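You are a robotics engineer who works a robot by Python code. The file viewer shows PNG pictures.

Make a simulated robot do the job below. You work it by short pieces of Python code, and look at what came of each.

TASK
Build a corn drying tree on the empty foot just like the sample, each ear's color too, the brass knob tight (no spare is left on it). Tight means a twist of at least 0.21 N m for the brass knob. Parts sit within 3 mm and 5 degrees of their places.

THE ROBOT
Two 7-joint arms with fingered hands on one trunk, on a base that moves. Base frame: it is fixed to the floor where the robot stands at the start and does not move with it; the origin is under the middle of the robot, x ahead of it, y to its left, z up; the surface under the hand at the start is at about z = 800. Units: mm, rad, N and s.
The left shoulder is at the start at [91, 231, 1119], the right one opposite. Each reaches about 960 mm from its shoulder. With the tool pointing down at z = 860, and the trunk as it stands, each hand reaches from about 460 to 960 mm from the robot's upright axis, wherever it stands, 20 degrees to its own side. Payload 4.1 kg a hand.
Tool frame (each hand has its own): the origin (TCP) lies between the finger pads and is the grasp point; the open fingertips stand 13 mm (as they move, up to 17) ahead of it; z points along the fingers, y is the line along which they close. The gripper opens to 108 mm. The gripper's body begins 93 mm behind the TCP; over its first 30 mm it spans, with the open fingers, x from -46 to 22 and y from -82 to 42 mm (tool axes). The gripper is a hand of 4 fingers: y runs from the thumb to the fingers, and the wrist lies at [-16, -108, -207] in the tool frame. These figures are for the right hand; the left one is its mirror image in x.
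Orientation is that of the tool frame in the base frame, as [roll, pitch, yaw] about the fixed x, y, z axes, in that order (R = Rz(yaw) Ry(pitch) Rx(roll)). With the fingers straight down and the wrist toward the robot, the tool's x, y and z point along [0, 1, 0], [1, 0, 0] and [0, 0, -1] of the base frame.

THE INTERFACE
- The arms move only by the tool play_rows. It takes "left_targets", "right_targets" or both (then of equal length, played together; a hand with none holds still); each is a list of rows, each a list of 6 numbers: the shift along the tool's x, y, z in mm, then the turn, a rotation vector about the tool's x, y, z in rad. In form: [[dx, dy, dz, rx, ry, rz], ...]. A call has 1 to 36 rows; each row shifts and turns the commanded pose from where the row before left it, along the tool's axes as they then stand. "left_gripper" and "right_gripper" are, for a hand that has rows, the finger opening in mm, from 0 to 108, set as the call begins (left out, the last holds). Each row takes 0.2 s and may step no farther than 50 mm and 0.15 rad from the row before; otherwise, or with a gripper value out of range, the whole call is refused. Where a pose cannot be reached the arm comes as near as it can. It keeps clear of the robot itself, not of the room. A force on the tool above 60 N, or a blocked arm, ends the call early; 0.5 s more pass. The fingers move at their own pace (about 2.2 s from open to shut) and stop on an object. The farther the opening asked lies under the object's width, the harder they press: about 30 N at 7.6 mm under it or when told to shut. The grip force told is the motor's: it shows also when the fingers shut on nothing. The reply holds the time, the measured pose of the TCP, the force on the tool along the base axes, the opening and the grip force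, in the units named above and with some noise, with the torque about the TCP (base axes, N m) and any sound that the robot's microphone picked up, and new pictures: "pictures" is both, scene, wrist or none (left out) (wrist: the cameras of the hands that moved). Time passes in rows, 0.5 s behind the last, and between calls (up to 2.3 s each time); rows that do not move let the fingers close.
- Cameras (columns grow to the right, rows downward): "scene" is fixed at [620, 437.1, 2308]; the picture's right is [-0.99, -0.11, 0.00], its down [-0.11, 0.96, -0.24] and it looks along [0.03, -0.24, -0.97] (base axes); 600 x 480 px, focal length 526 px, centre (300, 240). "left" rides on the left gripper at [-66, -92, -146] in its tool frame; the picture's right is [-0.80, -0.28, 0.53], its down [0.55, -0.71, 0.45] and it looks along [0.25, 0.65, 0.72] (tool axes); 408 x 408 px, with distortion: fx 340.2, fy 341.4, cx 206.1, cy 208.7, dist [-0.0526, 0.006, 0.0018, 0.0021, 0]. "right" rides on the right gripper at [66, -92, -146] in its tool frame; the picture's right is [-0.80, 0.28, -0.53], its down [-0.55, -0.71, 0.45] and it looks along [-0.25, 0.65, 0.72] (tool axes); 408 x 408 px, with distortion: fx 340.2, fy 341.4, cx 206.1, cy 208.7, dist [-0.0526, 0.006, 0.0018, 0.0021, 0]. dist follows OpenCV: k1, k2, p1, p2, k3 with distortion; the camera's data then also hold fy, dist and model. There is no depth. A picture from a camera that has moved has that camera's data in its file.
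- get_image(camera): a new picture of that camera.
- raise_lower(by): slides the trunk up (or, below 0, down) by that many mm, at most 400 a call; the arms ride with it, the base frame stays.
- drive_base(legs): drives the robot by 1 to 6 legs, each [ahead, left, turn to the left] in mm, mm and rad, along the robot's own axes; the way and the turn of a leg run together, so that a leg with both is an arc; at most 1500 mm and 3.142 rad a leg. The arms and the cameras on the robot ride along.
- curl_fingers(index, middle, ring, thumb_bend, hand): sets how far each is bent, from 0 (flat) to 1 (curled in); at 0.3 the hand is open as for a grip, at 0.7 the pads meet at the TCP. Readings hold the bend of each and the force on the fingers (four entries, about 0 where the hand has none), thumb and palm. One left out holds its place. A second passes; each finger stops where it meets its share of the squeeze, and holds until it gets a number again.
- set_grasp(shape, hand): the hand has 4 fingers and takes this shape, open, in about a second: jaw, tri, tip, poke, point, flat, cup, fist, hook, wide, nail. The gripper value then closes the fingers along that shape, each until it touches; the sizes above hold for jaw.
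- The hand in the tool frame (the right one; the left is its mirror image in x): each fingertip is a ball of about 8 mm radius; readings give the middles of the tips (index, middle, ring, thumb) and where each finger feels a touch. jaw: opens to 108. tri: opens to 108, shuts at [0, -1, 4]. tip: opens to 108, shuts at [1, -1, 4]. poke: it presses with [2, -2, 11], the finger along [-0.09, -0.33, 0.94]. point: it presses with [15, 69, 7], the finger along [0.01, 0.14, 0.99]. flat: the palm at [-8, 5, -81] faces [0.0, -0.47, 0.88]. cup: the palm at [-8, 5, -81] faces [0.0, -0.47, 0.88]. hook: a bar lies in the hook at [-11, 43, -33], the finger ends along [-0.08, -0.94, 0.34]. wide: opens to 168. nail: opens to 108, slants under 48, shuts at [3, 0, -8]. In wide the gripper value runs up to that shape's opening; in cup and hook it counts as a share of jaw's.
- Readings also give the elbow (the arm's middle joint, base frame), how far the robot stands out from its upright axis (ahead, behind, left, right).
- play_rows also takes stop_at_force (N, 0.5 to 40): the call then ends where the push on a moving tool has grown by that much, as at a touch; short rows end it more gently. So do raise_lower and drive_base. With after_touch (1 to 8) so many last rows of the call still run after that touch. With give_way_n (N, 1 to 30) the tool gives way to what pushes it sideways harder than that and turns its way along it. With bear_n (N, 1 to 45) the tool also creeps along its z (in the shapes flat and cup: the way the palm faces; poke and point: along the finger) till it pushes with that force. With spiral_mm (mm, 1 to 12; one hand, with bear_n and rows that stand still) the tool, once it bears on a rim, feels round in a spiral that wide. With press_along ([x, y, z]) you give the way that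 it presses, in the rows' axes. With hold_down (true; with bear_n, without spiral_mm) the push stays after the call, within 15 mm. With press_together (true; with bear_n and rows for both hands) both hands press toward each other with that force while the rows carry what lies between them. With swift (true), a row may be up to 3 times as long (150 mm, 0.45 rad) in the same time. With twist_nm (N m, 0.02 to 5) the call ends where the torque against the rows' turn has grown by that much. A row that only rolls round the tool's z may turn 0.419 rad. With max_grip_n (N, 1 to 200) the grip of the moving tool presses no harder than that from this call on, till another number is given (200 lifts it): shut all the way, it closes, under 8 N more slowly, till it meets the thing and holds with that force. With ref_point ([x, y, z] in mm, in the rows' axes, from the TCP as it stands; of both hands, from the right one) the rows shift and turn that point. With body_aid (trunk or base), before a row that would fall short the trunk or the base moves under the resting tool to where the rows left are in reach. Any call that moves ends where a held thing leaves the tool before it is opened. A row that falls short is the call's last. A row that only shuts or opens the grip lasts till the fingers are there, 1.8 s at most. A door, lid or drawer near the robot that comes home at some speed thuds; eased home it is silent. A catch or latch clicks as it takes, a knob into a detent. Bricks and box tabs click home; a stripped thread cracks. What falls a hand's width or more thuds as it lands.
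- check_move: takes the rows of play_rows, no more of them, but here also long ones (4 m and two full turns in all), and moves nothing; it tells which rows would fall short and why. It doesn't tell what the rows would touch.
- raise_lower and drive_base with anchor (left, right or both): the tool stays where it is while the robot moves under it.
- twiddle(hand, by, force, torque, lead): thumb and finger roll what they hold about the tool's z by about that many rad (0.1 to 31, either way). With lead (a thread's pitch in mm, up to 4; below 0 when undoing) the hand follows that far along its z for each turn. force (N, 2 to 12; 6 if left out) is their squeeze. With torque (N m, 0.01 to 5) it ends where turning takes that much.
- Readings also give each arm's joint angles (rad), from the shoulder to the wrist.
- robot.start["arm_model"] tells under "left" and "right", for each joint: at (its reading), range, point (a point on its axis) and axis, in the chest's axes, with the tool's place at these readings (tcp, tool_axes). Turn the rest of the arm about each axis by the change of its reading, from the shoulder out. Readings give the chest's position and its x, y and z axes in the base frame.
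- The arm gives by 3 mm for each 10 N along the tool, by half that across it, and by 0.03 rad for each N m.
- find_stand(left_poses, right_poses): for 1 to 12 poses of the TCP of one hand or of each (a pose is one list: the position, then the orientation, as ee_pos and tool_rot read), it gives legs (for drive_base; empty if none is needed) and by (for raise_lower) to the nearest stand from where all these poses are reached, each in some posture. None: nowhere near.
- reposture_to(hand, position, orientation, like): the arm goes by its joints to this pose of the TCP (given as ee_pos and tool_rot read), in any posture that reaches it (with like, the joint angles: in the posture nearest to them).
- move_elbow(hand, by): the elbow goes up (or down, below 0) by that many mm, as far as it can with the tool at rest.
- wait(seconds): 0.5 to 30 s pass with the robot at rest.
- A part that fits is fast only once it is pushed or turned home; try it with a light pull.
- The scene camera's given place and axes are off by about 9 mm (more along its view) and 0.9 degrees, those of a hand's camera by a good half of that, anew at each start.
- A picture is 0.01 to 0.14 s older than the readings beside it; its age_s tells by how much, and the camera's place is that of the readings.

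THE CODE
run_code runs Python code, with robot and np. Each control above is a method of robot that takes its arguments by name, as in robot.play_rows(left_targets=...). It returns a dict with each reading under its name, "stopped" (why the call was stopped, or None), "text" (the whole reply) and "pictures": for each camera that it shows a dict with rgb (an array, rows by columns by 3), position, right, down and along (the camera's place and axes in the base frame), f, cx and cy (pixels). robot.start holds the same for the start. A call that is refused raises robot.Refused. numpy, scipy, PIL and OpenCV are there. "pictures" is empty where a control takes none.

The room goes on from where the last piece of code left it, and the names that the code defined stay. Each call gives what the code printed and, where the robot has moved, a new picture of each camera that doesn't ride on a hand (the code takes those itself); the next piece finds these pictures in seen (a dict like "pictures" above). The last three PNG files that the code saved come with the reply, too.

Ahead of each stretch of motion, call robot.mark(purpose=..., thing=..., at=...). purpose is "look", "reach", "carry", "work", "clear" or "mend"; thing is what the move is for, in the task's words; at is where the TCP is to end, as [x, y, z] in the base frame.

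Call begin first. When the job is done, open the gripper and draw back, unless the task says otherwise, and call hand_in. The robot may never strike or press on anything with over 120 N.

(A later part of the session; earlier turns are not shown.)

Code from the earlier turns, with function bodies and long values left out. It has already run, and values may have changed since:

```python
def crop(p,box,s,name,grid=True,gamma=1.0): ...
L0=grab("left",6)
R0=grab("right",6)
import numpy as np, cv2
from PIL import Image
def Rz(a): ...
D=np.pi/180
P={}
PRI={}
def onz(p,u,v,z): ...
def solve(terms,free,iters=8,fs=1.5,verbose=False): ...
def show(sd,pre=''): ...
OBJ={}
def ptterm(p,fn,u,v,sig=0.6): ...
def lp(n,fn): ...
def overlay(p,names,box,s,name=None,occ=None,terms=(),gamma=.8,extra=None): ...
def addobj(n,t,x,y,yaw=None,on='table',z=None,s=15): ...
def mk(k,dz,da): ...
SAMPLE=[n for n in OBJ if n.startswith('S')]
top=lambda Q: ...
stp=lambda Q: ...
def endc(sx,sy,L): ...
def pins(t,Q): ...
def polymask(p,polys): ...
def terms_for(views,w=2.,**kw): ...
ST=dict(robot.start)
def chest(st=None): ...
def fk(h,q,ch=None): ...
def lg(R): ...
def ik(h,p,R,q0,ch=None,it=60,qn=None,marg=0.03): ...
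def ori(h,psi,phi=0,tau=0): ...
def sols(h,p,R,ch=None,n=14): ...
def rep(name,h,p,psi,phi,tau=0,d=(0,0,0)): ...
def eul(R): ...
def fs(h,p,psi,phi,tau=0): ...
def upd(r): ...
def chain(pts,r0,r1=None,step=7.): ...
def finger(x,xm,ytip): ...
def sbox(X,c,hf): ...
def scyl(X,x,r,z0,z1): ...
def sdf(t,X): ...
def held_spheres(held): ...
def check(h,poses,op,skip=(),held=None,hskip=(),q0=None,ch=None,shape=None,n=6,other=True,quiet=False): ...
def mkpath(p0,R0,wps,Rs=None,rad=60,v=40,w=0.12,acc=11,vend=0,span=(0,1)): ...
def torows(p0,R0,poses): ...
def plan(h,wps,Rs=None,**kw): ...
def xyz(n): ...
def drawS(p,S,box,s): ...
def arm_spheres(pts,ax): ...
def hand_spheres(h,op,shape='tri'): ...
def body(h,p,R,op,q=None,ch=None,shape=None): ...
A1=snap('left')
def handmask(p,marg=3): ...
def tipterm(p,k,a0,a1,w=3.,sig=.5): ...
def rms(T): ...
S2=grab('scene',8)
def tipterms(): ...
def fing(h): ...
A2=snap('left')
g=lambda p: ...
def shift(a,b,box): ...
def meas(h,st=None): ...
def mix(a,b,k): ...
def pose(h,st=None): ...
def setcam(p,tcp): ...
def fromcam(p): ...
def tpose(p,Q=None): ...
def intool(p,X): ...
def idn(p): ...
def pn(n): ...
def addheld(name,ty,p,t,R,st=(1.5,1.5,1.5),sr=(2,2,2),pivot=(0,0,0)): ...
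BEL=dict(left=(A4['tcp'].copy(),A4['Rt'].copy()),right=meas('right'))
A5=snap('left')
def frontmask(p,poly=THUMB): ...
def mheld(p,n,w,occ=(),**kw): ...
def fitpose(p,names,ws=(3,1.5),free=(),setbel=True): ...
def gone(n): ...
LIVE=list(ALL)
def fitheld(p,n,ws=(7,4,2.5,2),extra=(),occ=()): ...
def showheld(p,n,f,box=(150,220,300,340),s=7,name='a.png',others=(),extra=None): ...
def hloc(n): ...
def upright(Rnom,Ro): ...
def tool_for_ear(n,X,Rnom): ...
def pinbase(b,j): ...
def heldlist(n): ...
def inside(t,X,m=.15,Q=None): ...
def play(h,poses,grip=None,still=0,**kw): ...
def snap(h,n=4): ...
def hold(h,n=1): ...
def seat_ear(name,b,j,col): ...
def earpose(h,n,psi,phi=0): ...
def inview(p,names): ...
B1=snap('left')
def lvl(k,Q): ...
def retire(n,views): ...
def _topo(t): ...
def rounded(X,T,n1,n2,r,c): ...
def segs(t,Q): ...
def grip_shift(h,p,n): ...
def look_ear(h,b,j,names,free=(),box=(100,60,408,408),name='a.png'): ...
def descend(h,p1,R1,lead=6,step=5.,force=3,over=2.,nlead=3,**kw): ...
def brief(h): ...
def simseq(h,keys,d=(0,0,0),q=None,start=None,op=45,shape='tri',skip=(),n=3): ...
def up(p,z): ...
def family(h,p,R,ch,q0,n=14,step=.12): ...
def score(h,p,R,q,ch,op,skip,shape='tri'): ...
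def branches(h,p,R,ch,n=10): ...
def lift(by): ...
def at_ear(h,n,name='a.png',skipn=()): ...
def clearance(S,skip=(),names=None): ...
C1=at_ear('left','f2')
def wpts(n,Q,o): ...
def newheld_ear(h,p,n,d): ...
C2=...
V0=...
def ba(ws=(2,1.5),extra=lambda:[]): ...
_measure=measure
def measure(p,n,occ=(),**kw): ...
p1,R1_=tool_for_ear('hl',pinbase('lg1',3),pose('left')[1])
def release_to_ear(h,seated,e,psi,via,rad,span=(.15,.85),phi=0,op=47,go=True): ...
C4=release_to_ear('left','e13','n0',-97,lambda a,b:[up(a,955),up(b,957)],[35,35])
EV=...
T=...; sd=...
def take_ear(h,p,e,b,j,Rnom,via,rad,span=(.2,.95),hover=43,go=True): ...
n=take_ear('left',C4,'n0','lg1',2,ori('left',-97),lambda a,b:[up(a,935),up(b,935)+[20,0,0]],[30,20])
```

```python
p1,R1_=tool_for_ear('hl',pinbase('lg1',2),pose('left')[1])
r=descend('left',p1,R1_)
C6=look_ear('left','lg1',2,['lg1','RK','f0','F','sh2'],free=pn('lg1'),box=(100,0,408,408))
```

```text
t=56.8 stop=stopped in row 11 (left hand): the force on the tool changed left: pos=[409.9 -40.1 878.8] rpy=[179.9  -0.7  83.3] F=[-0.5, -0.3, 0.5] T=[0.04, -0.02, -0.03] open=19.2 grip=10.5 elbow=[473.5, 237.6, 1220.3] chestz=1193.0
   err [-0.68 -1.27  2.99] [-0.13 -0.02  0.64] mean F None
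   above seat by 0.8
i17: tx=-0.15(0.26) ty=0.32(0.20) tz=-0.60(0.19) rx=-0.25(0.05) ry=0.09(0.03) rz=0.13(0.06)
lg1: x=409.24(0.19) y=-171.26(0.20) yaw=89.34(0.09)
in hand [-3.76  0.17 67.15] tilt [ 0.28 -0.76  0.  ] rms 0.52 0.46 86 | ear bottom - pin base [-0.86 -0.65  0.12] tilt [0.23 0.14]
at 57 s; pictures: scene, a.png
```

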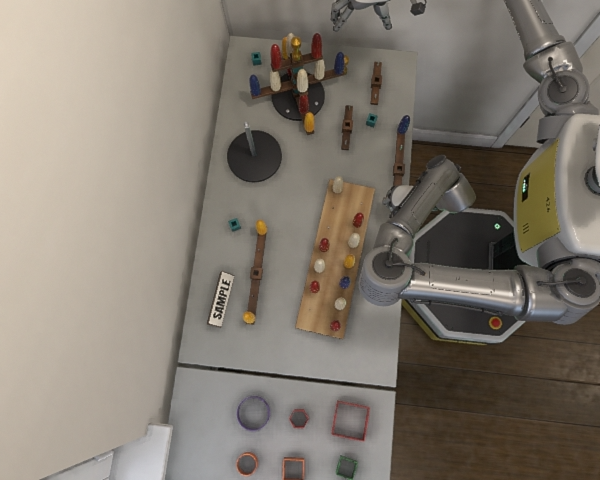

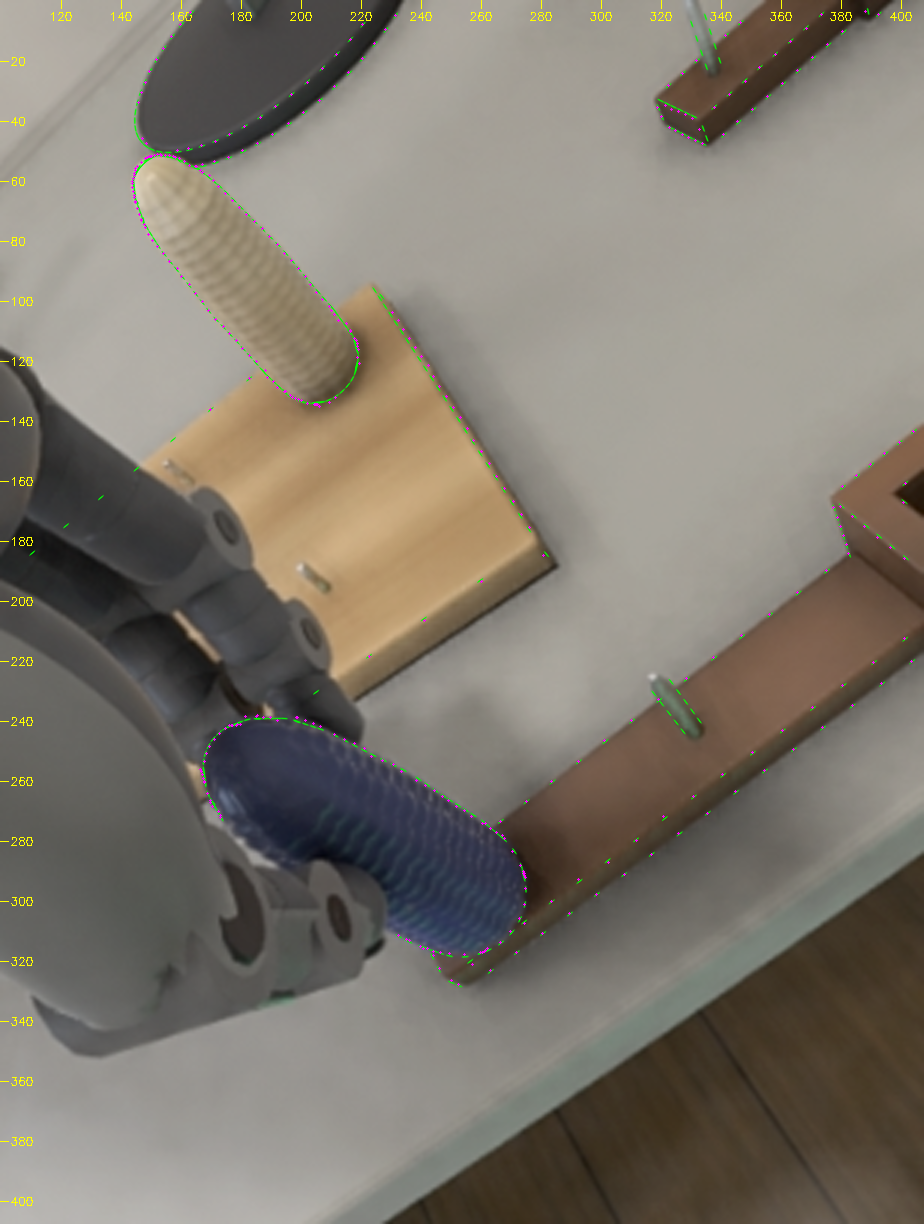

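```python
seat_ear('e12','lg1',2,'blue')
def hubpose(h,n,phi,heading,z=21.5,back=1.5,tau=0):
    R=ori(h,heading,phi,tau); return xyz(n)+[0,0,z]-back*np.array([np.cos(heading*D),np.sin(heading*D),0]),R
for phi in(25,30,33,36,40):
    p,R=hubpose('left','lg2',phi,P['lg2.yaw']-180); S,nf=body('left',p,R,30); c=clearance(S); S2_,_=body('left',p,R,56); c2=clearance(S2_)
    X=S[:,:3]-xyz('lg2'); dp=(sbox(X,[0,0,140],[7,7,110])-S[:,3])
    print(phi,'post %.1f'%dp.min(),np.round(R.T@(S[dp.argmin(),:3]-p)),{k:(round(c[k].min(),1),round(c2[k].min(),1)) for k in('e02','table','sign')},'pin',(scyl(X@Rz(P['lg2.yaw']*D),67.8,2,0,42)-S[:,3]).min().round(1))
e_,Re_=hubpose('right','lg1',33,P['lg1.yaw'])
for via in([up(e_,980)+[0,-30,0]],[np.array([560,-190,1100.]),up(e_,950)+[0,-15,0]],[np.array([600,-150,1080.]),up(e_,950)+[10,-10,0]],[np.array([560,-230,1000.]),up(e_,930)+[10,-10,0]]):
    simseq('right',[('hub',via+[e_],Re_)],skip=['lg1'],n=5,op=52)
```

```text
25 post 6.4 [ -6.  13. -86.] {'e02': (np.float64(28.9), np.float64(28.9)), 'table': (np.float64(5.6), np.float64(5.6)), 'sign': (np.float64(23.1), np.float64(16.3))} pin 13.4
30 post 9.6 [-9. 23.  4.] {'e02': (np.float64(21.7), np.float64(21.7)), 'table': (np.float64(5.0), np.float64(5.0)), 'sign': (np.float64(22.5), np.float64(15.6))} pin 9.5
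33 post 9.4 [-9. 23.  4.] {'e02': (np.float64(17.4), np.float64(17.4)), 'table': (np.float64(4.7), np.float64(4.7)), 'sign': (np.float64(22.0), np.float64(15.1))} pin 6.9
36 post 9.2 [-10.  23.   4.] {'e02': (np.float64(13.5), np.float64(13.5)), 'table': (np.float64(4.4), np.float64(4.4)), 'sign': (np.float64(21.6), np.float64(14.7))} pin 4.7
40 post 8.9 [-9. 23.  4.] {'e02': (np.float64(8.8), np.float64(8.8)), 'table': (np.float64(4.0), np.float64(4.0)), 'sign': (np.float64(21.0), np.float64(14.0))} pin 2.2
  hub       err  0.8 margin 0.03 q [-0.2  0.8 -0.2  2.3 -2.3  1.  -2.4] elbow [  43. -508.  919.] ymin -611 | wally:-25arm, table:5fing, e13:17hand, RK:59fing, sh2:100fing
  hub       err  0.1 margin 0.03 q [ 0.1  1.1 -0.5  2.3 -2.5  0.8 -1.9] elbow [ 116. -580. 1021.] ymin -600 | wally:-14arm, table:5fing, e13:17hand, RK:59fing, sh2:100fing
  hub       err  0.1 margin 0.05 q [ 0.1  1.2 -0.6  2.3 -2.5  0.8 -1.8] elbow [ 128. -585. 1035.] ymin -598 | wally:-12arm, table:5fing, e13:17hand, RK:59fing, sh2:100fing
  hub       err  0.1 margin 0.07 q [ 0.1  1.2 -0.5  2.3 -2.5  0.8 -1.9] elbow [ 122. -583. 1028.] ymin -597 | wally:-11arm, table:5fing, e13:17hand, RK:59fing, sh2:100fing
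at 57 s; pictures: none, as the robot has not moved
```

```python
e_,Re_=hubpose('right','lg1',31,P['lg1.yaw'])
for dz in(0,60):
    ch=(chest()[0]+[0,0,dz],chest()[1]); print(dz)
    for q in sorted(family('right',e_,Re_,ch,np.array([.1,1.2,-.5,2.3,-2.5,.8,-1.9]),n=14,step=.3),key=lambda q:q[2]): print('  ',np.round(q,1),np.round(fk('right',q,ch)[2][3]))
print('wall: table right edge',onz(C2,300,30.5,798.9),onz(C2,400,36.5,798.9))
for u,v in[(415,141),(450,144),(490,147)]: print(onz(S2,u,v,0))
Image.fromarray(crop(S2,(400,110,520,170),9,None,gamma=.8)).save('a.png')
```

```text
0
   [ 0.7  1.4 -1.2  2.4 -2.8  0.8 -1.3] [ 229. -589. 1139.]
   [ 0.5  1.3 -1.   2.4 -2.7  0.8 -1.4] [ 206. -593. 1115.]
   [ 0.4  1.3 -0.9  2.4 -2.7  0.8 -1.5] [ 181. -594. 1089.]
   [ 0.2  1.2 -0.7  2.4 -2.6  0.8 -1.7] [ 155. -590. 1059.]
   [ 0.1  1.1 -0.5  2.3 -2.5  0.8 -1.9] [ 126. -581. 1024.]
   [-0.   1.  -0.4  2.3 -2.4  0.9 -2.1] [  96. -562.  986.]
   [-0.1  0.9 -0.2  2.3 -2.4  1.  -2.2] [  67. -533.  945.]
   [-0.2  0.7 -0.1  2.3 -2.4  1.1 -2.4] [  41. -492.  905.]
   [-0.2  0.6 -0.   2.3 -2.3  1.2 -2.6] [  22. -440.  869.]
   [-0.2  0.4  0.1  2.3 -2.4  1.3 -2.8] [  11. -380.  840.]
   [-0.2  0.2  0.2  2.3 -2.4  1.4 -2.9] [   9. -315.  821.]
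60
   [ 0.4  1.2 -1.   2.3 -2.8  0.7 -1.5] [ 184. -584. 1122.]
   [ 0.3  1.2 -0.9  2.3 -2.8  0.7 -1.6] [ 172. -583. 1111.]
   [ 0.2  1.2 -0.8  2.2 -2.7  0.7 -1.7] [ 143. -578. 1085.]
   [ 0.1  1.1 -0.6  2.2 -2.6  0.7 -1.9] [ 112. -567. 1056.]
   [-0.1  1.  -0.5  2.2 -2.5  0.8 -2.1] [  81. -548. 1025.]
   [-0.1  0.8 -0.3  2.2 -2.4  0.8 -2.3] [  49. -520.  992.]
   [-0.2  0.7 -0.2  2.2 -2.4  0.9 -2.5] [  21. -481.  958.]
   [-0.3  0.5 -0.1  2.2 -2.4  1.  -2.7] [  -2. -432.  928.]
   [-0.3  0.4  0.   2.2 -2.4  1.1 -2.9] [ -17. -373.  903.]
   [-0.3  0.3  0.1  2.2 -2.4  1.2 -3. ] [ -20. -339.  893.]
wall: table right edge [ 610.69 -592.03  798.9 ] [ 479.9  -591.05  798.9 ]
[ 224.5  -646.88    0.  ]
[  59.9  -647.31    0.  ]
[-127.11 -649.97    0.  ]
at 57 s; pictures: a.png
```

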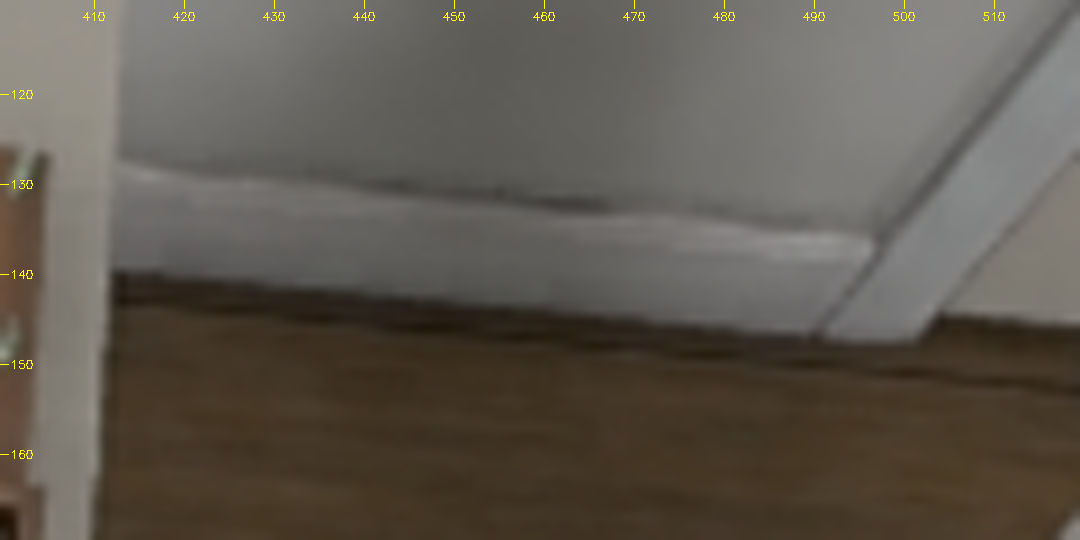

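```python
Fp=xyz('F'); YAW=21.6
def atpost(z): return np.array([Fp[0],Fp[1],z])
q_a,st_a=simseq('right',[('hub',[up(e_,980)+[0,-30,0],e_],Re_),('lift',[up(e_,1000)+[60,0,0]],Re_)],(0,50,0),skip=['lg1'],op=52)
for dd in[(160,50,0),(160,20,0),(160,50,-60)]:
    print(dd); st=(st_a[0]+np.array(dd)-[0,50,0],st_a[1]); Rp=ori('right',YAW,31)
    sB=xyz('spB')+[0,0,22]; s1=xyz('sh1')+[0,0,22]; s2=xyz('sh2')+[0,0,22]; kn=xyz('knob')+[0,0,68]; back=-90*np.array([np.cos(YAW*D),np.sin(YAW*D),0])
    q1,st1=simseq('right',[('post',[atpost(1080)+back,atpost(1070)],Rp),('down',[atpost(896)],Rp),('spB',[atpost(1000)+back*1.5,up(sB,960),sB],ori('right',74,31)),('post',[up(sB,1000),atpost(1080)+back,atpost(1070)],Rp)],dd,q=q_a,start=st,skip=['lg1','e12','e13','spB','post','lg2','e02','e03'])
    for nm,tg_,R_ in(('sh1',s1,ori('right',89,15)),('sh1t',s1,ori('right',89,0,10)),('sh2',s2,ori('right',89,15)),('knob',kn,ori('right',60,0))):
        simseq('right',[(nm,[atpost(1080)+back*3,up(tg_,1000),tg_],R_)],dd,q=q1,start=st1,skip=['lg1','e12','e13','spB','post',nm[:3],'knob'])
    ch=(chest()[0]+np.array(dd),chest()[1])
    for nm,p_,R_ in(('postL top',atpost(1070),ori('left',YAW-90,31)),('postL low',atpost(838),ori('left',YAW-90,31)),('sh1 L',s1,ori('left',-91,20)),('spB L',sB,ori('left',-106,31)),('n5',xyz('n5')+[0,0,66],ori('left',-97)),('n6',xyz('n6')+[0,0,66],ori('left',-97)),('n1',xyz('n1')+[0,0,66],ori('left',-97))):
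        q,e,a,pts=ik('left',p_,R_,ST['left_joint angles'],ch,it=80); print('     ',nm,'%.0f'%e,np.round(q,1),np.round(pts[3]))
    best=[]
    for phi,tau in((10,18),(5,14),(10,12)):
        R=ori('right',104,phi,tau); p=xyz('spA')+[0,0,22]
        for q in family('right',p,R,ch,np.array([1.2,0.97,-1.48,0.74,2.09,-0.99,-0.37]),n=5,step=.25): best.append((score('right',p,R,q,ch,44,['spA']),phi,tau,np.round(q,1).tolist()))
    print('      spA',sorted(best,key=lambda x:-x[0][0])[:2])
```

```text
hub       err  0.1 margin 0.08 q [-0.   1.3 -0.4  2.3 -2.4  0.7 -2. ] elbow [  95. -551. 1065.] ymin -571 | table:5fing, wally:15arm, e13:20hand
  lift      err  0.1 margin 0.19 q [ 0.3  1.5 -0.3  2.3 -1.9  0.9 -2. ] elbow [ 161. -563. 1162.] ymin -564 | table:10fing, e13:21hand, wally:22arm
(160, 50, 0)
  post      err  0.1 margin 0.05 q [ 1.1  0.9 -0.6  1.9 -2.6  2.  -1.1] elbow [ 559. -406. 1144.] ymin -562 | wally:24arm, Se31:56arm, Se20:75hand
  down      err  0.0 margin 0.05 q [ 0.9  0.8 -0.8  1.8 -2.8  1.7 -0.9] elbow [ 526. -407. 1053.] ymin -410 | Se13:45arm, Se31:48arm, Se20:58arm
  spB       err  1.1 margin 0.03 q [-0.8  1.3  0.1  2.2 -2.1  0.3 -2.2] elbow [ 102. -552. 1152.] ymin -571 | table:5fing, sh2:15fing, wally:15arm
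  post      err 61.6 margin 0.03 q [-1.1  2.5  1.2  1.8 -1.9  1.1 -0.7] elbow [ 450. -426. 1386.] ymin -560 | table:11fing, sh2:17fing, sh1:22fing
  sh1       err 57.2 margin 0.03 q [-0.9  1.4  0.3  1.9 -1.7  0.4 -3. ] elbow [ 100. -554. 1178.] ymin -565 | table:8fing, wally:19arm, Sb1:46fing
  sh1t      err 57.3 margin 0.03 q [-0.9  1.7  0.3  2.  -1.9  0.5 -2.7] elbow [ 172. -566. 1247.] ymin -566 | table:5fing, wally:20arm, Sb1:38fing
  sh2       err 57.3 margin 0.03 q [-1.1  2.3  0.5  2.3 -2.8  0.4 -1.1] elbow [ 374. -501. 1352.] ymin -557 | table:8fing, wally:29arm, Se02:43fing
  knob      err 57.6 margin 0.03 q [-1.1  2.   0.5  2.  -2.3  0.6 -1.6] elbow [ 293. -542. 1325.] ymin -560 | Se13:14hand, Se31:21fing, wally:26arm
      postL top 0 [ 1.7  0.3 -1.2  1.2 -2.2  1.3 -1.2] [ 628.  219. 1263.]
      postL low 0 [ 1.4  0.1 -1.4  1.1 -2.5  1.1 -1. ] [ 615.  198. 1120.]
      sh1 L 250 [ 1.7 -0.4 -1.3  0.9 -2.5  1.5 -0.7] [ 529.   17. 1184.]
      spB L 0 [ 1.4 -0.2 -1.5  1.5 -2.7  1.1 -1. ] [ 572.  109. 1090.]
      n5 86 [-0.   0.8  0.   2.5 -2.3  1.8 -2.3] [256. 576. 939.]
      n6 30 [ 0.   1.2 -0.2  2.5 -2.3  1.4 -2.3] [ 269.  649. 1064.]
      n1 0 [ 1.6  0.3 -1.6  2.3 -2.3  1.7 -0.9] [ 636.  257. 1208.]
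      spA [((np.float64(25.347225749307405), 'Se31', 'arm'), 10, 12, [1.1, 1.0, -1.2, 0.6, 2.0, -1.0, -0.5]), ((np.float64(25.18452302268475), 'Se31', 'arm'), 10, 12, [1.1, 1.0, -1.4, 0.6, 2.1, -1.0, -0.6])]
(160, 20, 0)
  post      err  0.1 margin 0.03 q [ 1.2  0.8 -0.7  1.8 -2.5  2.  -1. ] elbow [ 574. -417. 1156.] ymin -592 | wally:-6arm, Se31:47arm, Se20:61hand
  down      err  0.0 margin 0.04 q [ 0.9  0.8 -0.9  1.8 -2.8  1.8 -0.9] elbow [ 546. -417. 1064.] ymin -420 | Se31:33arm, Se13:37arm, Se20:47arm
  spB       err 56.1 margin 0.03 q [-0.7  1.1  0.2  2.2 -2.1  0.6 -2.4] elbow [  62. -544. 1064.] ymin -601 | wally:-15arm, table:5fing, sh2:15fing
  post      err 76.8 margin 0.03 q [-1.1  2.5  1.2  1.8 -1.9  1.1 -0.7] elbow [ 450. -456. 1387.] ymin -590 | wally:-4arm, table:11fing, sh2:17fing
  sh1       err 72.5 margin 0.03 q [-1.   1.7  0.1  1.9 -1.5  0.1 -3. ] elbow [ 165. -595. 1249.] ymin -595 | wally:-9arm, table:8fing, Sb1:46fing
  sh1t      err 72.6 margin 0.03 q [-0.9  1.8  0.3  2.1 -2.   0.5 -2.5] elbow [ 206. -595. 1271.] ymin -595 | wally:-9arm, table:5fing, Sb1:38fing
  sh2       err 72.6 margin 0.03 q [-1.1  2.4  0.5  2.3 -2.8  0.5 -0.9] elbow [ 407. -507. 1361.] ymin -579 | wally:7arm, table:8fing, Se02:43fing
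  knob      err 72.9 margin 0.03 q [-1.1  2.1  0.6  2.  -2.4  0.7 -1.4] elbow [ 315. -563. 1333.] ymin -588 | wally:-2arm, Se13:14hand, Se31:21fing
      postL top 0 [ 1.7  0.3 -1.3  1.3 -2.2  1.3 -1.2] [ 632.  219. 1266.]
      postL low 0 [ 1.4  0.2 -1.4  1.2 -2.5  1.1 -1. ] [ 622.  199. 1122.]
      sh1 L 199 [ 1.7 -0.4 -1.5  0.9 -2.3  1.4 -0.7] [ 529.  -12. 1180.]
      spB L 0 [ 1.4 -0.1 -1.5  1.6 -2.7  1.2 -1. ] [ 584.  103. 1091.]
      n5 114 [ 1.8  1.7 -2.1  2.5 -2.4  1.  -1.7] [ 362.  601. 1332.]
      n6 0 [ 0.3  1.5 -0.6  2.5 -2.4  1.1 -2. ] [ 308.  636. 1177.]
      n1 0 [ 1.6  0.4 -1.6  2.4 -2.3  1.7 -0.9] [ 637.  254. 1212.]
      spA [((np.float64(29.507433311999954), 'Se21', 'hand'), 10, 12, [1.2, 1.0, -1.4, 0.8, 2.1, -0.9, -0.4]), ((np.float64(29.507433311999954), 'Se21', 'hand'), 10, 12, [1.1, 1.0, -1.3, 0.8, 2.0, -0.9, -0.4])]
(160, 50, -60)
  post      err  0.1 margin 0.03 q [ 1.3  0.9 -0.7  1.8 -2.4  2.  -1.1] elbow [ 565. -407. 1139.] ymin -563 | wally:23arm, Se31:48arm, Se02:60fing
  down      err  0.0 margin 0.04 q [ 1.   0.9 -0.8  1.8 -2.6  1.8 -0.9] elbow [ 543. -414. 1045.] ymin -415 | Se13:26arm, Se31:36arm, Se20:45arm
  spB       err 86.1 margin 0.03 q [ 1.8  2.2 -2.5  2.4 -2.5  0.2 -1.6] elbow [ 153. -548. 1219.] ymin -560 | table:5fing, sh2:15fing, sh1:16hand
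  post      err 44.3 margin 0.03 q [ 2.3  0.9 -2.3  1.7 -1.7  1.1 -0.6] elbow [ 499. -311. 1425.] ymin -561 | table:11fing, sh2:17fing, sh1:22fing
  sh1       err 24.6 margin 0.03 q [ 2.1  2.5 -2.5  2.1 -1.7  0.6 -3. ] elbow [  70. -518. 1129.] ymin -561 | table:8fing, wally:25arm, Sb1:46fing
  sh1t      err  0.1 margin 0.03 q [ 2.   2.3 -2.5  2.1 -1.8  0.7 -3. ] elbow [ 126. -543. 1182.] ymin -561 | table:5fing, wally:25arm, Sb1:38fing
  sh2       err  0.1 margin 0.03 q [ 1.9  1.8 -2.5  2.3 -2.6  0.4 -1.5] elbow [ 321. -543. 1269.] ymin -560 | table:8fing, wally:26arm, Se02:43fing
  knob      err  0.1 margin 0.03 q [ 2.2  2.1 -2.5  2.  -2.2  0.8 -2. ] elbow [ 222. -558. 1229.] ymin -561 | Se13:14hand, Se31:21fing, wally:25arm
      postL top 0 [ 1.8  0.3 -1.2  1.2 -2.1  1.3 -1.2] [ 622.  218. 1238.]
      postL low 0 [ 1.5  0.1 -1.4  1.2 -2.5  1.1 -1.1] [ 625.  208. 1097.]
      sh1 L 194 [ 1.8 -0.4 -1.2  0.9 -2.4  1.4 -0.8] [ 526.   12. 1144.]
      spB L 0 [ 1.5 -0.1 -1.4  1.6 -2.6  1.2 -1. ] [ 584.  109. 1068.]
      n5 69 [ 2.4  1.3 -2.5  2.5 -2.2  0.7 -1.4] [ 427.  528. 1398.]
      n6 10 [ 2.2  1.4 -2.5  2.5 -2.4  0.7 -1.5] [ 412.  574. 1350.]
      n1 0 [ 1.7  0.4 -1.5  2.3 -2.1  1.7 -1. ] [ 634.  264. 1195.]
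      spA [((np.float64(29.507433311999954), 'Se21', 'hand'), 10, 12, [1.2, 1.1, -1.4, 0.8, 2.1, -1.0, -0.4]), ((np.float64(29.507433311999954), 'Se21', 'hand'), 10, 12, [1.2, 1.1, -1.2, 0.8, 2.0, -1.1, -0.4])]
at 57 s; pictures: none, as the robot has not moved
```

```python
for dd in[(70,50,0),(85,50,0),(85,50,50)]:
    print(dd); Rp=ori('right',YAW,31); SK=['lg1','e12','e13','spB','post','lg2','e02','e03']
    q1,st1=simseq('right',[('hub',[up(e_,1000)+[40,-20,0],e_],Re_),('lift',[up(e_,1000)+[60,0,0]],Re_),('post',[atpost(1080)+back,atpost(1070)],Rp),('down',[atpost(896)],Rp),('spB',[atpost(1000)+back*1.5,up(sB,960),sB],ori('right',74,31)),('post',[up(sB,1000),atpost(1080)+back,atpost(1070)],Rp)],dd,skip=SK)
    for nm,tg_,R_ in(('sh1',s1,ori('right',89,10)),('sh1t',s1,ori('right',89,0,10)),('sh2',s2,ori('right',89,15)),('knob',kn,ori('right',70,0))):
        simseq('right',[(nm,[atpost(1150)+back*3,up(tg_,1100),tg_],R_)],dd,q=q1,start=st1,skip=SK+[nm[:3],'knob'])
    ch=(chest()[0]+np.array(dd),chest()[1])
    for nm,p_,R_ in(('postL top',atpost(1070),ori('left',YAW-90,31)),('postL low',atpost(838),ori('left',YAW-90,31)),('sh2 L',s2,ori('left',-91,20)),('spB L',sB,ori('left',-106,31)),('n5',xyz('n5')+[0,0,66],ori('left',-97)),('n6',xyz('n6')+[0,0,66],ori('left',-97)),('n1',xyz('n1')+[0,0,66],ori('left',-97))):
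        q,e,a,pts=ik('left',p_,R_,[1.4,.6,-1.3,1.7,-2.3,1.3,-1.7],ch,it=80); print('     ',nm,'%.0f'%e,np.round(q,1),np.round(pts[3]))
```

```text
(70, 50, 0)
  hub       err 74.0 margin 0.03 q [-1.1  2.2  0.6  2.5 -2.8  0.4 -0.9] elbow [ 263. -514. 1347.] ymin -563 | table:5fing, wally:23arm, RK:60fing
  lift      err 70.0 margin 0.03 q [-0.9  2.   0.7  2.4 -2.1  0.4 -1.5] elbow [ 203. -536. 1343.] ymin -536 | table:10fing, wally:50arm, RK:61fing
  post      err 109.1 margin 0.03 q [-1.1  2.5  1.2  1.6 -1.9  1.  -0.8] elbow [ 360. -427. 1385.] ymin -534 | wally:52arm, Se20:81fing, Se30:94fing
  down      err 185.7 margin 0.03 q [-1.1  2.5  0.9  1.8 -2.2  0.8 -0.4] elbow [ 360. -432. 1379.] ymin -432 | F:64fing, table:80fing, Se12:87fing
  spB       err 177.0 margin 0.03 q [-1.1  2.1  0.5  2.2 -2.8  0.2 -0.9] elbow [ 216. -537. 1328.] ymin -557 | table:5fing, sh2:15fing, sh1:16hand
  post      err 109.1 margin 0.03 q [-1.1  2.5  1.2  1.6 -1.9  1.  -0.8] elbow [ 360. -427. 1385.] ymin -563 | table:11fing, sh2:17fing, sh1:22fing
  sh1       err 104.1 margin 0.03 q [-0.6  1.6 -0.   1.8 -1.5  0.3 -3. ] elbow [ 104. -571. 1222.] ymin -571 | table:8fing, wally:14arm, Sb1:44fing
  sh1t      err 104.2 margin 0.03 q [-1.1  2.3  0.1  1.8 -1.4 -0.  -2.7] elbow [ 281. -505. 1347.] ymin -561 | table:5fing, wally:25arm, Sb1:38fing
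  sh2       err 103.9 margin 0.03 q [-1.1  2.5  0.5  2.  -2.8  0.3 -0.8] elbow [ 357. -441. 1370.] ymin -541 | table:8fing, Se02:43fing, wally:45arm
  knob      err 104.4 margin 0.03 q [-1.1  2.4  0.4  1.7 -2.2  0.3 -1.6] elbow [ 315. -479. 1359.] ymin -550 | Se13:15hand, Sb1:35fing, wally:36arm
      postL top 0 [ 1.6  0.1 -1.   0.8 -2.3  1.1 -1.5] [ 533.  181. 1223.]
      postL low 0 [ 1.3 -0.1 -1.1  0.6 -2.6  0.8 -1.5] [ 504.  148. 1100.]
      sh2 L 0 [ 1.3 -0.2 -1.3  1.2 -2.6  1.2 -1.3] [ 483.  118. 1081.]
      spB L 0 [ 1.2 -0.1 -1.3  1.4 -2.7  1.  -1.4] [ 483.  148. 1049.]
      n5 0 [ 1.2  1.3 -1.4  2.3 -2.4  1.2 -1.7] [ 392.  591. 1215.]
      n6 0 [ 1.2  1.4 -1.4  2.3 -2.4  1.  -1.8] [ 338.  625. 1236.]
      n1 0 [ 1.4  0.5 -1.4  2.1 -2.4  1.6 -1.4] [ 538.  343. 1155.]
(85, 50, 0)
  hub       err 77.1 margin 0.03 q [-1.1  2.1  0.5  2.5 -2.8  0.3 -1. ] elbow [ 244. -531. 1334.] ymin -562 | table:5fing, wally:24arm, RK:60fing
  lift      err 73.0 margin 0.03 q [-1.1  2.   0.9  2.5 -2.1  0.5 -1.6] elbow [ 201. -544. 1328.] ymin -544 | table:10fing, wally:42arm, RK:61fing
  post      err 100.3 margin 0.03 q [-1.1  2.5  1.2  1.7 -1.9  1.  -0.8] elbow [ 375. -427. 1385.] ymin -543 | wally:43arm, Se20:81fing, Se30:94fing
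  down      err 176.2 margin 0.03 q [-1.1  2.5  0.9  1.8 -2.   0.7 -0.6] elbow [ 375. -432. 1378.] ymin -432 | F:64fing, table:80fing, Se12:87fing
  spB       err 170.5 margin 0.03 q [-1.1  2.   0.5  2.2 -2.8  0.2 -0.9] elbow [ 210. -545. 1320.] ymin -561 | table:5fing, sh2:15fing, sh1:16hand
  post      err 100.3 margin 0.03 q [-1.1  2.5  1.2  1.7 -1.9  1.  -0.8] elbow [ 375. -427. 1385.] ymin -562 | table:11fing, sh2:17fing, sh1:22fing
  sh1       err 95.4 margin 0.03 q [-0.6  1.4  0.2  1.8 -1.7  0.6 -3. ] elbow [  66. -562. 1150.] ymin -570 | table:8fing, wally:16arm, Sb1:44fing
  sh1t      err 95.5 margin 0.03 q [-1.1  2.2  0.2  1.8 -1.7  0.1 -2.5] elbow [ 269. -520. 1339.] ymin -562 | table:5fing, wally:24arm, Sb1:38fing
  sh2       err 95.2 margin 0.03 q [-1.1  2.5  0.5  2.1 -2.8  0.3 -0.9] elbow [ 367. -446. 1369.] ymin -545 | table:8fing, wally:41arm, Se02:43fing
  knob      err 95.7 margin 0.03 q [-1.1  2.3  0.4  1.7 -2.2  0.3 -1.6] elbow [ 308. -496. 1353.] ymin -553 | Se13:15hand, wally:33arm, Sb1:35fing
      postL top 0 [ 1.6  0.1 -1.   0.9 -2.3  1.2 -1.5] [ 551.  191. 1222.]
      postL low 0 [ 1.3 -0.  -1.1  0.7 -2.6  0.9 -1.4] [ 524.  164. 1095.]
      sh2 L 0 [ 1.3 -0.2 -1.3  1.2 -2.6  1.3 -1.3] [ 497.  117. 1079.]
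      spB L 0 [ 1.2 -0.1 -1.3  1.4 -2.7  1.1 -1.3] [ 497.  146. 1047.]
      n5 0 [ 1.2  1.3 -1.4  2.4 -2.4  1.2 -1.7] [ 405.  593. 1215.]
      n6 0 [ 1.2  1.4 -1.4  2.3 -2.4  1.  -1.8] [ 347.  627. 1238.]
      n1 0 [ 1.4  0.5 -1.4  2.2 -2.4  1.7 -1.3] [ 553.  336. 1152.]
(85, 50, 50)
  hub       err 27.6 margin 0.03 q [-0.6  0.6  0.   2.3 -2.2  0.9 -2.8] elbow [ -17. -408.  976.] ymin -572 | table:5fing, wally:14arm, RK:60fing
  lift      err  0.1 margin 0.03 q [-0.1  0.9  0.2  2.5 -2.   1.3 -2.3] elbow [ 146. -489. 1002.] ymin -489 | table:10fing, RK:61fing, wally:97arm
  post      err  0.1 margin 0.03 q [ 1.   0.7 -0.5  1.6 -2.8  1.8 -1.3] elbow [ 493. -358. 1125.] ymin -489 | Se20:81fing, Se30:94fing, wally:97arm
  down      err  0.0 margin 0.03 q [ 0.9  0.7 -0.8  1.5 -2.8  1.5 -1. ] elbow [ 472. -367. 1091.] ymin -368 | F:64fing, table:80fing, Se12:87fing
  spB       err  0.1 margin 0.03 q [-0.   1.6 -0.6  2.1 -2.8  0.3 -1.3] elbow [ 174. -573. 1223.] ymin -573 | table:5fing, wally:13arm, sh2:15fing
  post      err  0.1 margin 0.04 q [ 1.1  0.7 -0.6  1.6 -2.7  1.8 -1.2] elbow [ 496. -370. 1150.] ymin -573 | table:11fing, wally:13arm, sh2:17fing
  sh1       err 60.4 margin 0.03 q [-0.6  1.6 -0.   1.7 -1.7  0.3 -3. ] elbow [ 100. -570. 1249.] ymin -573 | table:8fing, wally:11arm, Sb1:44fing
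  sh1t      err  0.1 margin 0.03 q [-0.3  1.2  0.1  1.8 -2.   0.9 -3. ] elbow [ 106. -551. 1121.] ymin -574 | table:5fing, wally:12arm, Sb1:38fing
  sh2       err  0.1 margin 0.13 q [ 0.   1.2 -0.4  1.9 -2.2  0.7 -2.5] elbow [ 194. -546. 1105.] ymin -571 | table:8fing, wally:15arm, Se02:43fing
  knob      err  0.1 margin 0.03 q [-0.   1.3 -0.1  1.7 -2.2  0.9 -2.4] elbow [ 181. -561. 1150.] ymin -574 | wally:12arm, Se13:15hand, Sb1:35fing
      postL top 0 [ 1.5  0.1 -1.1  0.9 -2.4  1.1 -1.5] [ 550.  192. 1243.]
      postL low 0 [ 1.3 -0.1 -1.1  0.5 -2.6  0.8 -1.4] [ 507.  141. 1125.]
      sh2 L 0 [ 1.2 -0.2 -1.4  1.1 -2.7  1.2 -1.3] [ 482.  113. 1101.]
      spB L 0 [ 1.1 -0.1 -1.4  1.3 -2.8  1.  -1.3] [ 481.  145. 1070.]
      n5 0 [ 1.1  1.2 -1.5  2.3 -2.6  1.2 -1.6] [ 412.  587. 1233.]
      n6 0 [ 1.1  1.4 -1.5  2.3 -2.5  1.  -1.7] [ 361.  621. 1259.]
      n1 0 [ 1.3  0.4 -1.5  2.1 -2.5  1.6 -1.3] [ 546.  337. 1167.]
at 57 s; pictures: none, as the robot has not moved
```

```python
lib16=r'''
def drive(legs,**kw):
    m={h:meas(h) for h in BEL}; r=upd(robot.drive_base(legs=legs,**kw))
    for h in BEL: BEL[h]=meas(h); brief(h)
    print(r['robot x, y, heading'],r['stands out'],r['stopped']); return r
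'''
open('lib16.py','w').write(lib16); exec(lib16)
p0,R0_=pose('left'); pw=np.array([715,150,1000.]); Rw=ori('left',-90.5,20)
ps=plan('left',[up(p0,975),pw],Rw,rad=45,span=(.25,1))
q,w,me=check('left',ps,47,skip=['e12']); check('left',ps[3:],50,n=2)
robot.mark(purpose="clear",thing="blue ear",at=up(p0,960).round().tolist())
play('left',[],grip=50,still=1)
robot.mark(purpose="reach",thing="long bar with the yellow ears",at=pw.round().tolist())
play('left',ps)
D1=snap('left')
robot.mark(purpose="reach",thing="long bar with the blue ears",at=e_.round().tolist())
drive([[0,50,0]])
D2=snap('left'); R2=snap('right')
S5=snap('scene',6)
Image.fromarray(np.hstack([overlay(D2,LIVE,(0,0,408,408),2,None),overlay(R2,LIVE,(0,0,408,408),2,None)])).save('a.png')
```

```text
15 rows, ikerr 0.1, q_end [ 1.5  1.1 -1.4  1.5 -1.7  0.7 -2.2], elbow [ 384.  480. 1256.] | lg1:41@0fing, n1:56@0fing, RK:72@0fing, table:73@0fing, n2:102@0fing, f0:113@0fing
12 rows, ikerr 0.1, q_end [ 1.5  1.1 -1.4  1.5 -1.7  0.7 -2.2], elbow [ 384.  480. 1257.] | e12:51@0fing, n1:61@2fing
t=58.4 stop=None left: pos=[409.8 -40.  878.7] rpy=[179.9  -0.7  83.3] F=[0.4, -0.3, 0.0] T=[-0.01, 0.03, -0.03] open=49.7 grip=0.2 elbow=[473.5, 237.6, 1220.3] chestz=1193.0
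   err [-0.19 -0.71  0.76] [ 0.15 -0.09  0.38] mean F [-0.01, 0.12, 0.23]
t=61.9 stop=None left: pos=[ 712.3  152.  1000.5] rpy=[179.7  19.8  89.6] F=[-0.2, 0.8, 0.0] T=[0.02, 0.02, -0.03] open=50.1 grip=0.2 elbow=[380.7, 481.5, 1255.9] chestz=1191.2
   err [-2.7  2.   0.5] [ 0.23 -0.25  0.2 ] mean F None
t=63.4 stop=None left: pos=[713.  203.5 999.9] rpy=[179.7  19.8  89.7] F=[-0.8, 0.1, -0.3] T=[0.02, 0.0, -0.01] open=50.1 grip=0.1 elbow=[382.1, 533.7, 1255.9] chestz=1192.3
t=63.4 stop=None right: pos=[ 574.3 -307.8 1227.5] rpy=[-179.9    0.    90. ] F=[-0.3, -0.5, 0.3] T=[0.02, 0.04, 0.01] open=107.9 grip=0.0 elbow=[263.3, -526.4, 1261.4] chestz=1192.3
[0.4, 47.5, 0.0] [783.0, 289.0, 560.0, 651.0] None
at 63 s; pictures: scene, a.png
```

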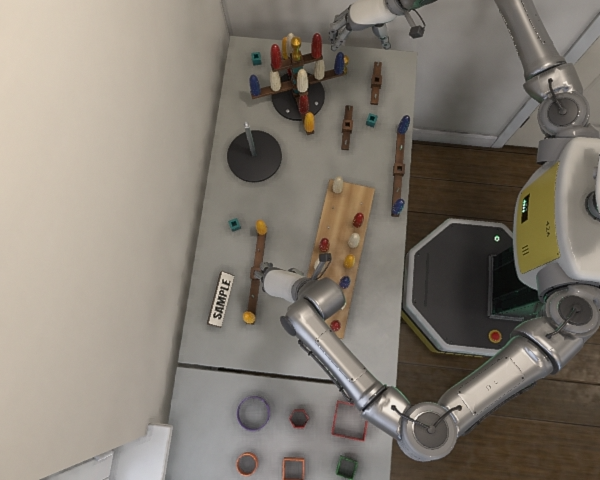

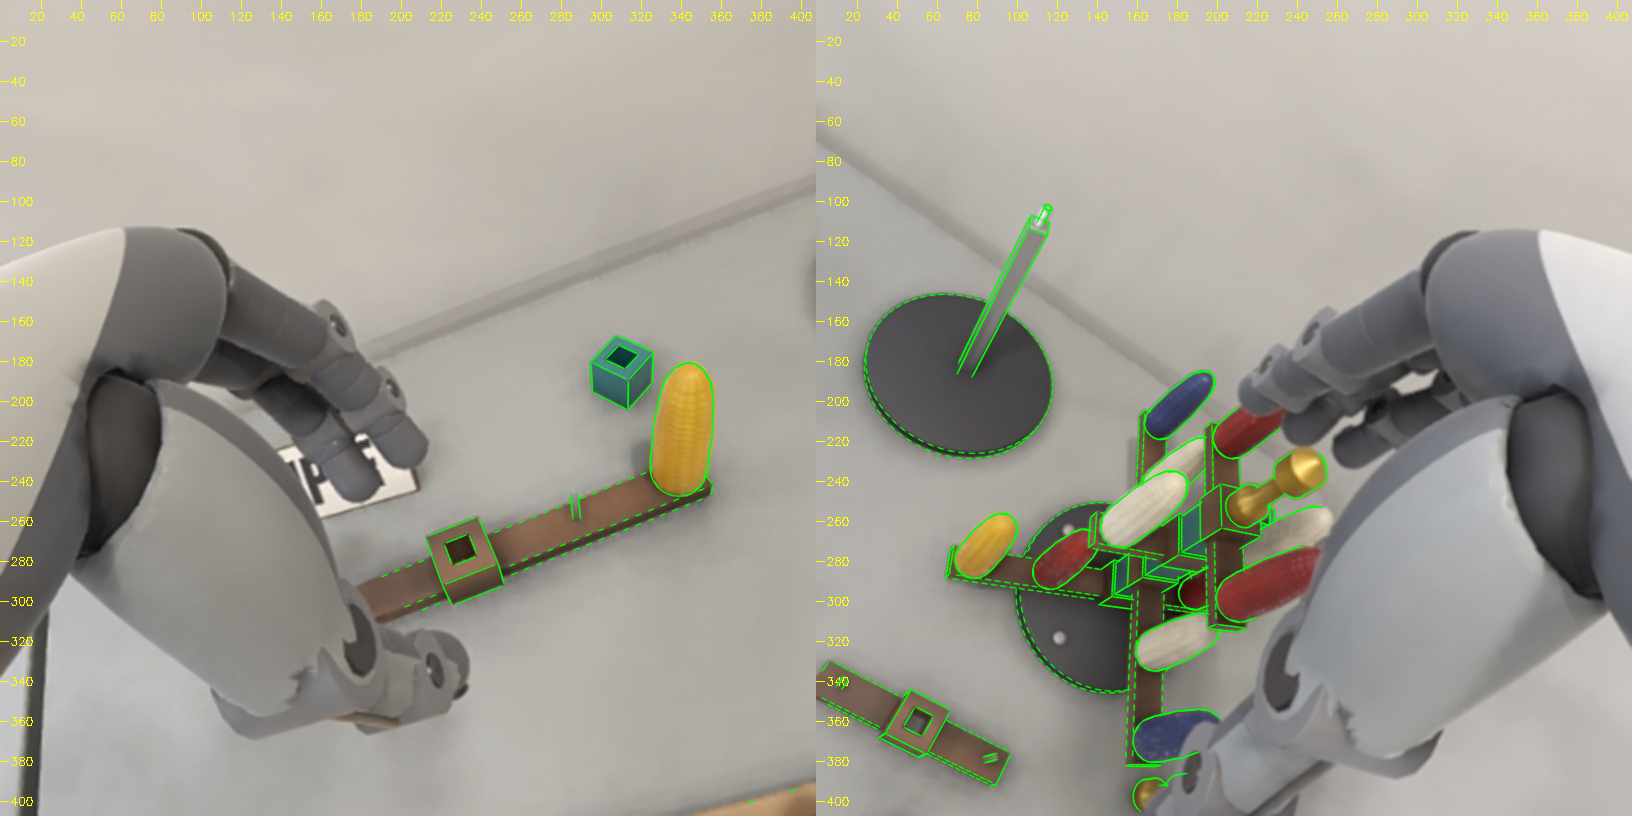

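```python
V0+=[(R2,['F','post','sh2']+[n for n in SAMPLE]+['Sk']),(D2,['spC','lg2','e03']),(D1,['spC','lg2','e03']),(S5,['lg2','lg1','F','post','spA','spB','sh1','sh2','spC','RK'])]
for p in(R2,D2,D1):
    for k in idn(p): PRI[k]=(0,1.2 if '.t' in k else .25)
for k in pn('lg1')+pn('lg2'): PRI[k]=(P[k],3)
_tt=tipterms
def tipterms(): return _tt()+[tipterm(R2,0,70,200),tipterm(R2,1,60,170),tipterm(R2,2,60,170),tipterm(D2,0,-20,130),tipterm(D2,1,0,130)]
T,sd=ba((3,2,1.5))
for pre in('left.','right.','tab',R2['id'],D2['id'],D1['id'],'F','post','lg1.','lg2.'): show(sd,pre)
BEL['right']=tpose(R2); BEL['left']=tpose(D2)
e_,Re_=hubpose('right','lg1',31,P['lg1.yaw'])
r=upd(robot.set_grasp(shape='tri',hand='right'))
ps=plan('right',[up(e_,1010)+[25,-5,0],e_+[0,0,50]],Re_,rad=70,span=(0,.8))
q,w,me=check('right',ps,56); print(robot.check_move(right_targets=torows(*pose('right'),ps+[(e_,Re_)]))['text'])
```

```text
3 0.6296418136182664
2 0.4344492506475681
1.5 0.3884686996668087
left: tx=1.72(0.50) ty=0.87(0.49) tz=-4.83(0.69) rx=-0.23(0.07) ry=0.00(0.07) rz=0.22(0.07)
right: tx=-2.31(0.88) ty=-1.80(0.87) tz=2.88(0.94) rx=-0.07(0.14) ry=0.20(0.14) rz=-0.12(0.14)
tab: z=800.17(0.57)
i20: tx=0.53(0.71) ty=0.24(0.71) tz=-0.76(0.71) rx=-0.06(0.14) ry=0.01(0.14) rz=-0.00(0.14)
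i19: tx=0.66(0.38) ty=-0.79(0.33) tz=-0.64(0.42) rx=-0.03(0.09) ry=0.05(0.08) rz=0.05(0.09)
i18: tx=-1.21(0.50) ty=-0.20(0.47) tz=-0.59(0.49) rx=0.11(0.10) ry=-0.24(0.10) rz=0.11(0.11)
F: x=852.55(0.53) y=-179.10(0.32) yaw=22.29(1.01) z=-0.11(0.09)
post: w=7.09(0.12) h=216.87(0.45) sr=4.04(0.21) sh=16.89(0.53)
lg1: x=408.49(0.52) y=-173.26(0.75) yaw=89.54(0.14)
lg2: x=800.62(0.54) y=187.02(0.33) yaw=89.36(0.09)
15 rows, ikerr 0.1, q_end [-0.   1.3 -0.3  2.4 -2.2  0.7 -2. ], elbow [  95. -558. 1091.] | wally:17@9arm, lg1:32@14fing, e13:39@14hand, table:55@14fing, RK:81@14fing, e12:105@14fing
every row is in reach
right fingertips at the last pose, as now bent (base frame): [[468.0, -165.0, 825.0], [469.0, -182.0, 814.0], [398.0, -226.0, 855.0], [346.0, -179.0, 817.0]]
at 64 s; pictures: scene
```

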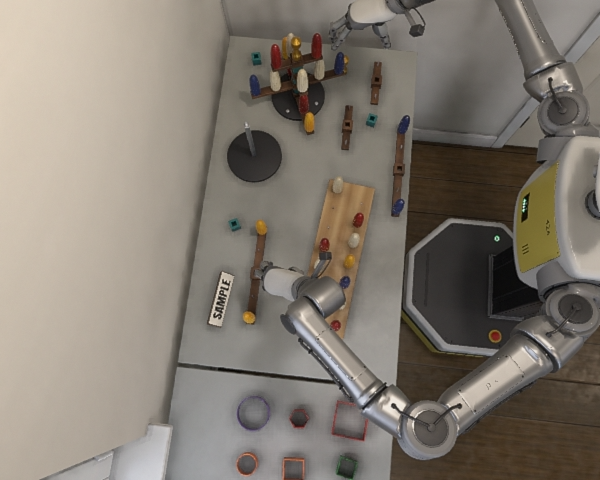

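```python
robot.mark(purpose="reach",thing="long bar with the blue ears",at=e_.round().tolist())
play('right',ps,grip=56); fing('right'); print(ST['right_joint angles'])
E1=snap('right'); names=[x for x in inview(E1,LIVE)]; print(names)
overlay(E1,LIVE,(0,0,408,408),3,'a.png');
```

```text
t=68.4 stop=None right: pos=[ 407.4 -176.   873.9] rpy=[-180.   -30.8   89.7] F=[0.2, 0.4, -0.3] T=[-0.03, 0.04, -0.04] open=56.1 grip=0.1 elbow=[95.8, -557.1, 1087.2] chestz=1192.0
   err [-1.08 -1.24  2.23] [-0.17  0.03  0.14] mean F None
   tips [[9.4, 35.4, 4.3], [-9.3, 36.4, 3.8], [-26.3, -7.7, -59.2], [-2.1, -36.1, 3.3]] ff [0.1, 0.0, 0.0, 0.0, 0.1, 0.1] {}
[-0.019, 1.319, -0.302, 2.349, -2.218, 0.738, -2.023]
['lg1', 'lg2', 'sh2', 'spB', 'spC', 'F', 'post', 'SF', 'Sb0', 'Ss0', 'Se00', 'Se02', 'Sb1', 'Se10', 'Se12', 'Se20', 'f0', 'f3', 'f4', 'f5', 'n1', 'n2', 'n3', 'n4', 'RK', 'e02', 'e03', 'e13', 'e12']
at 68 s; pictures: scene, a.png
```

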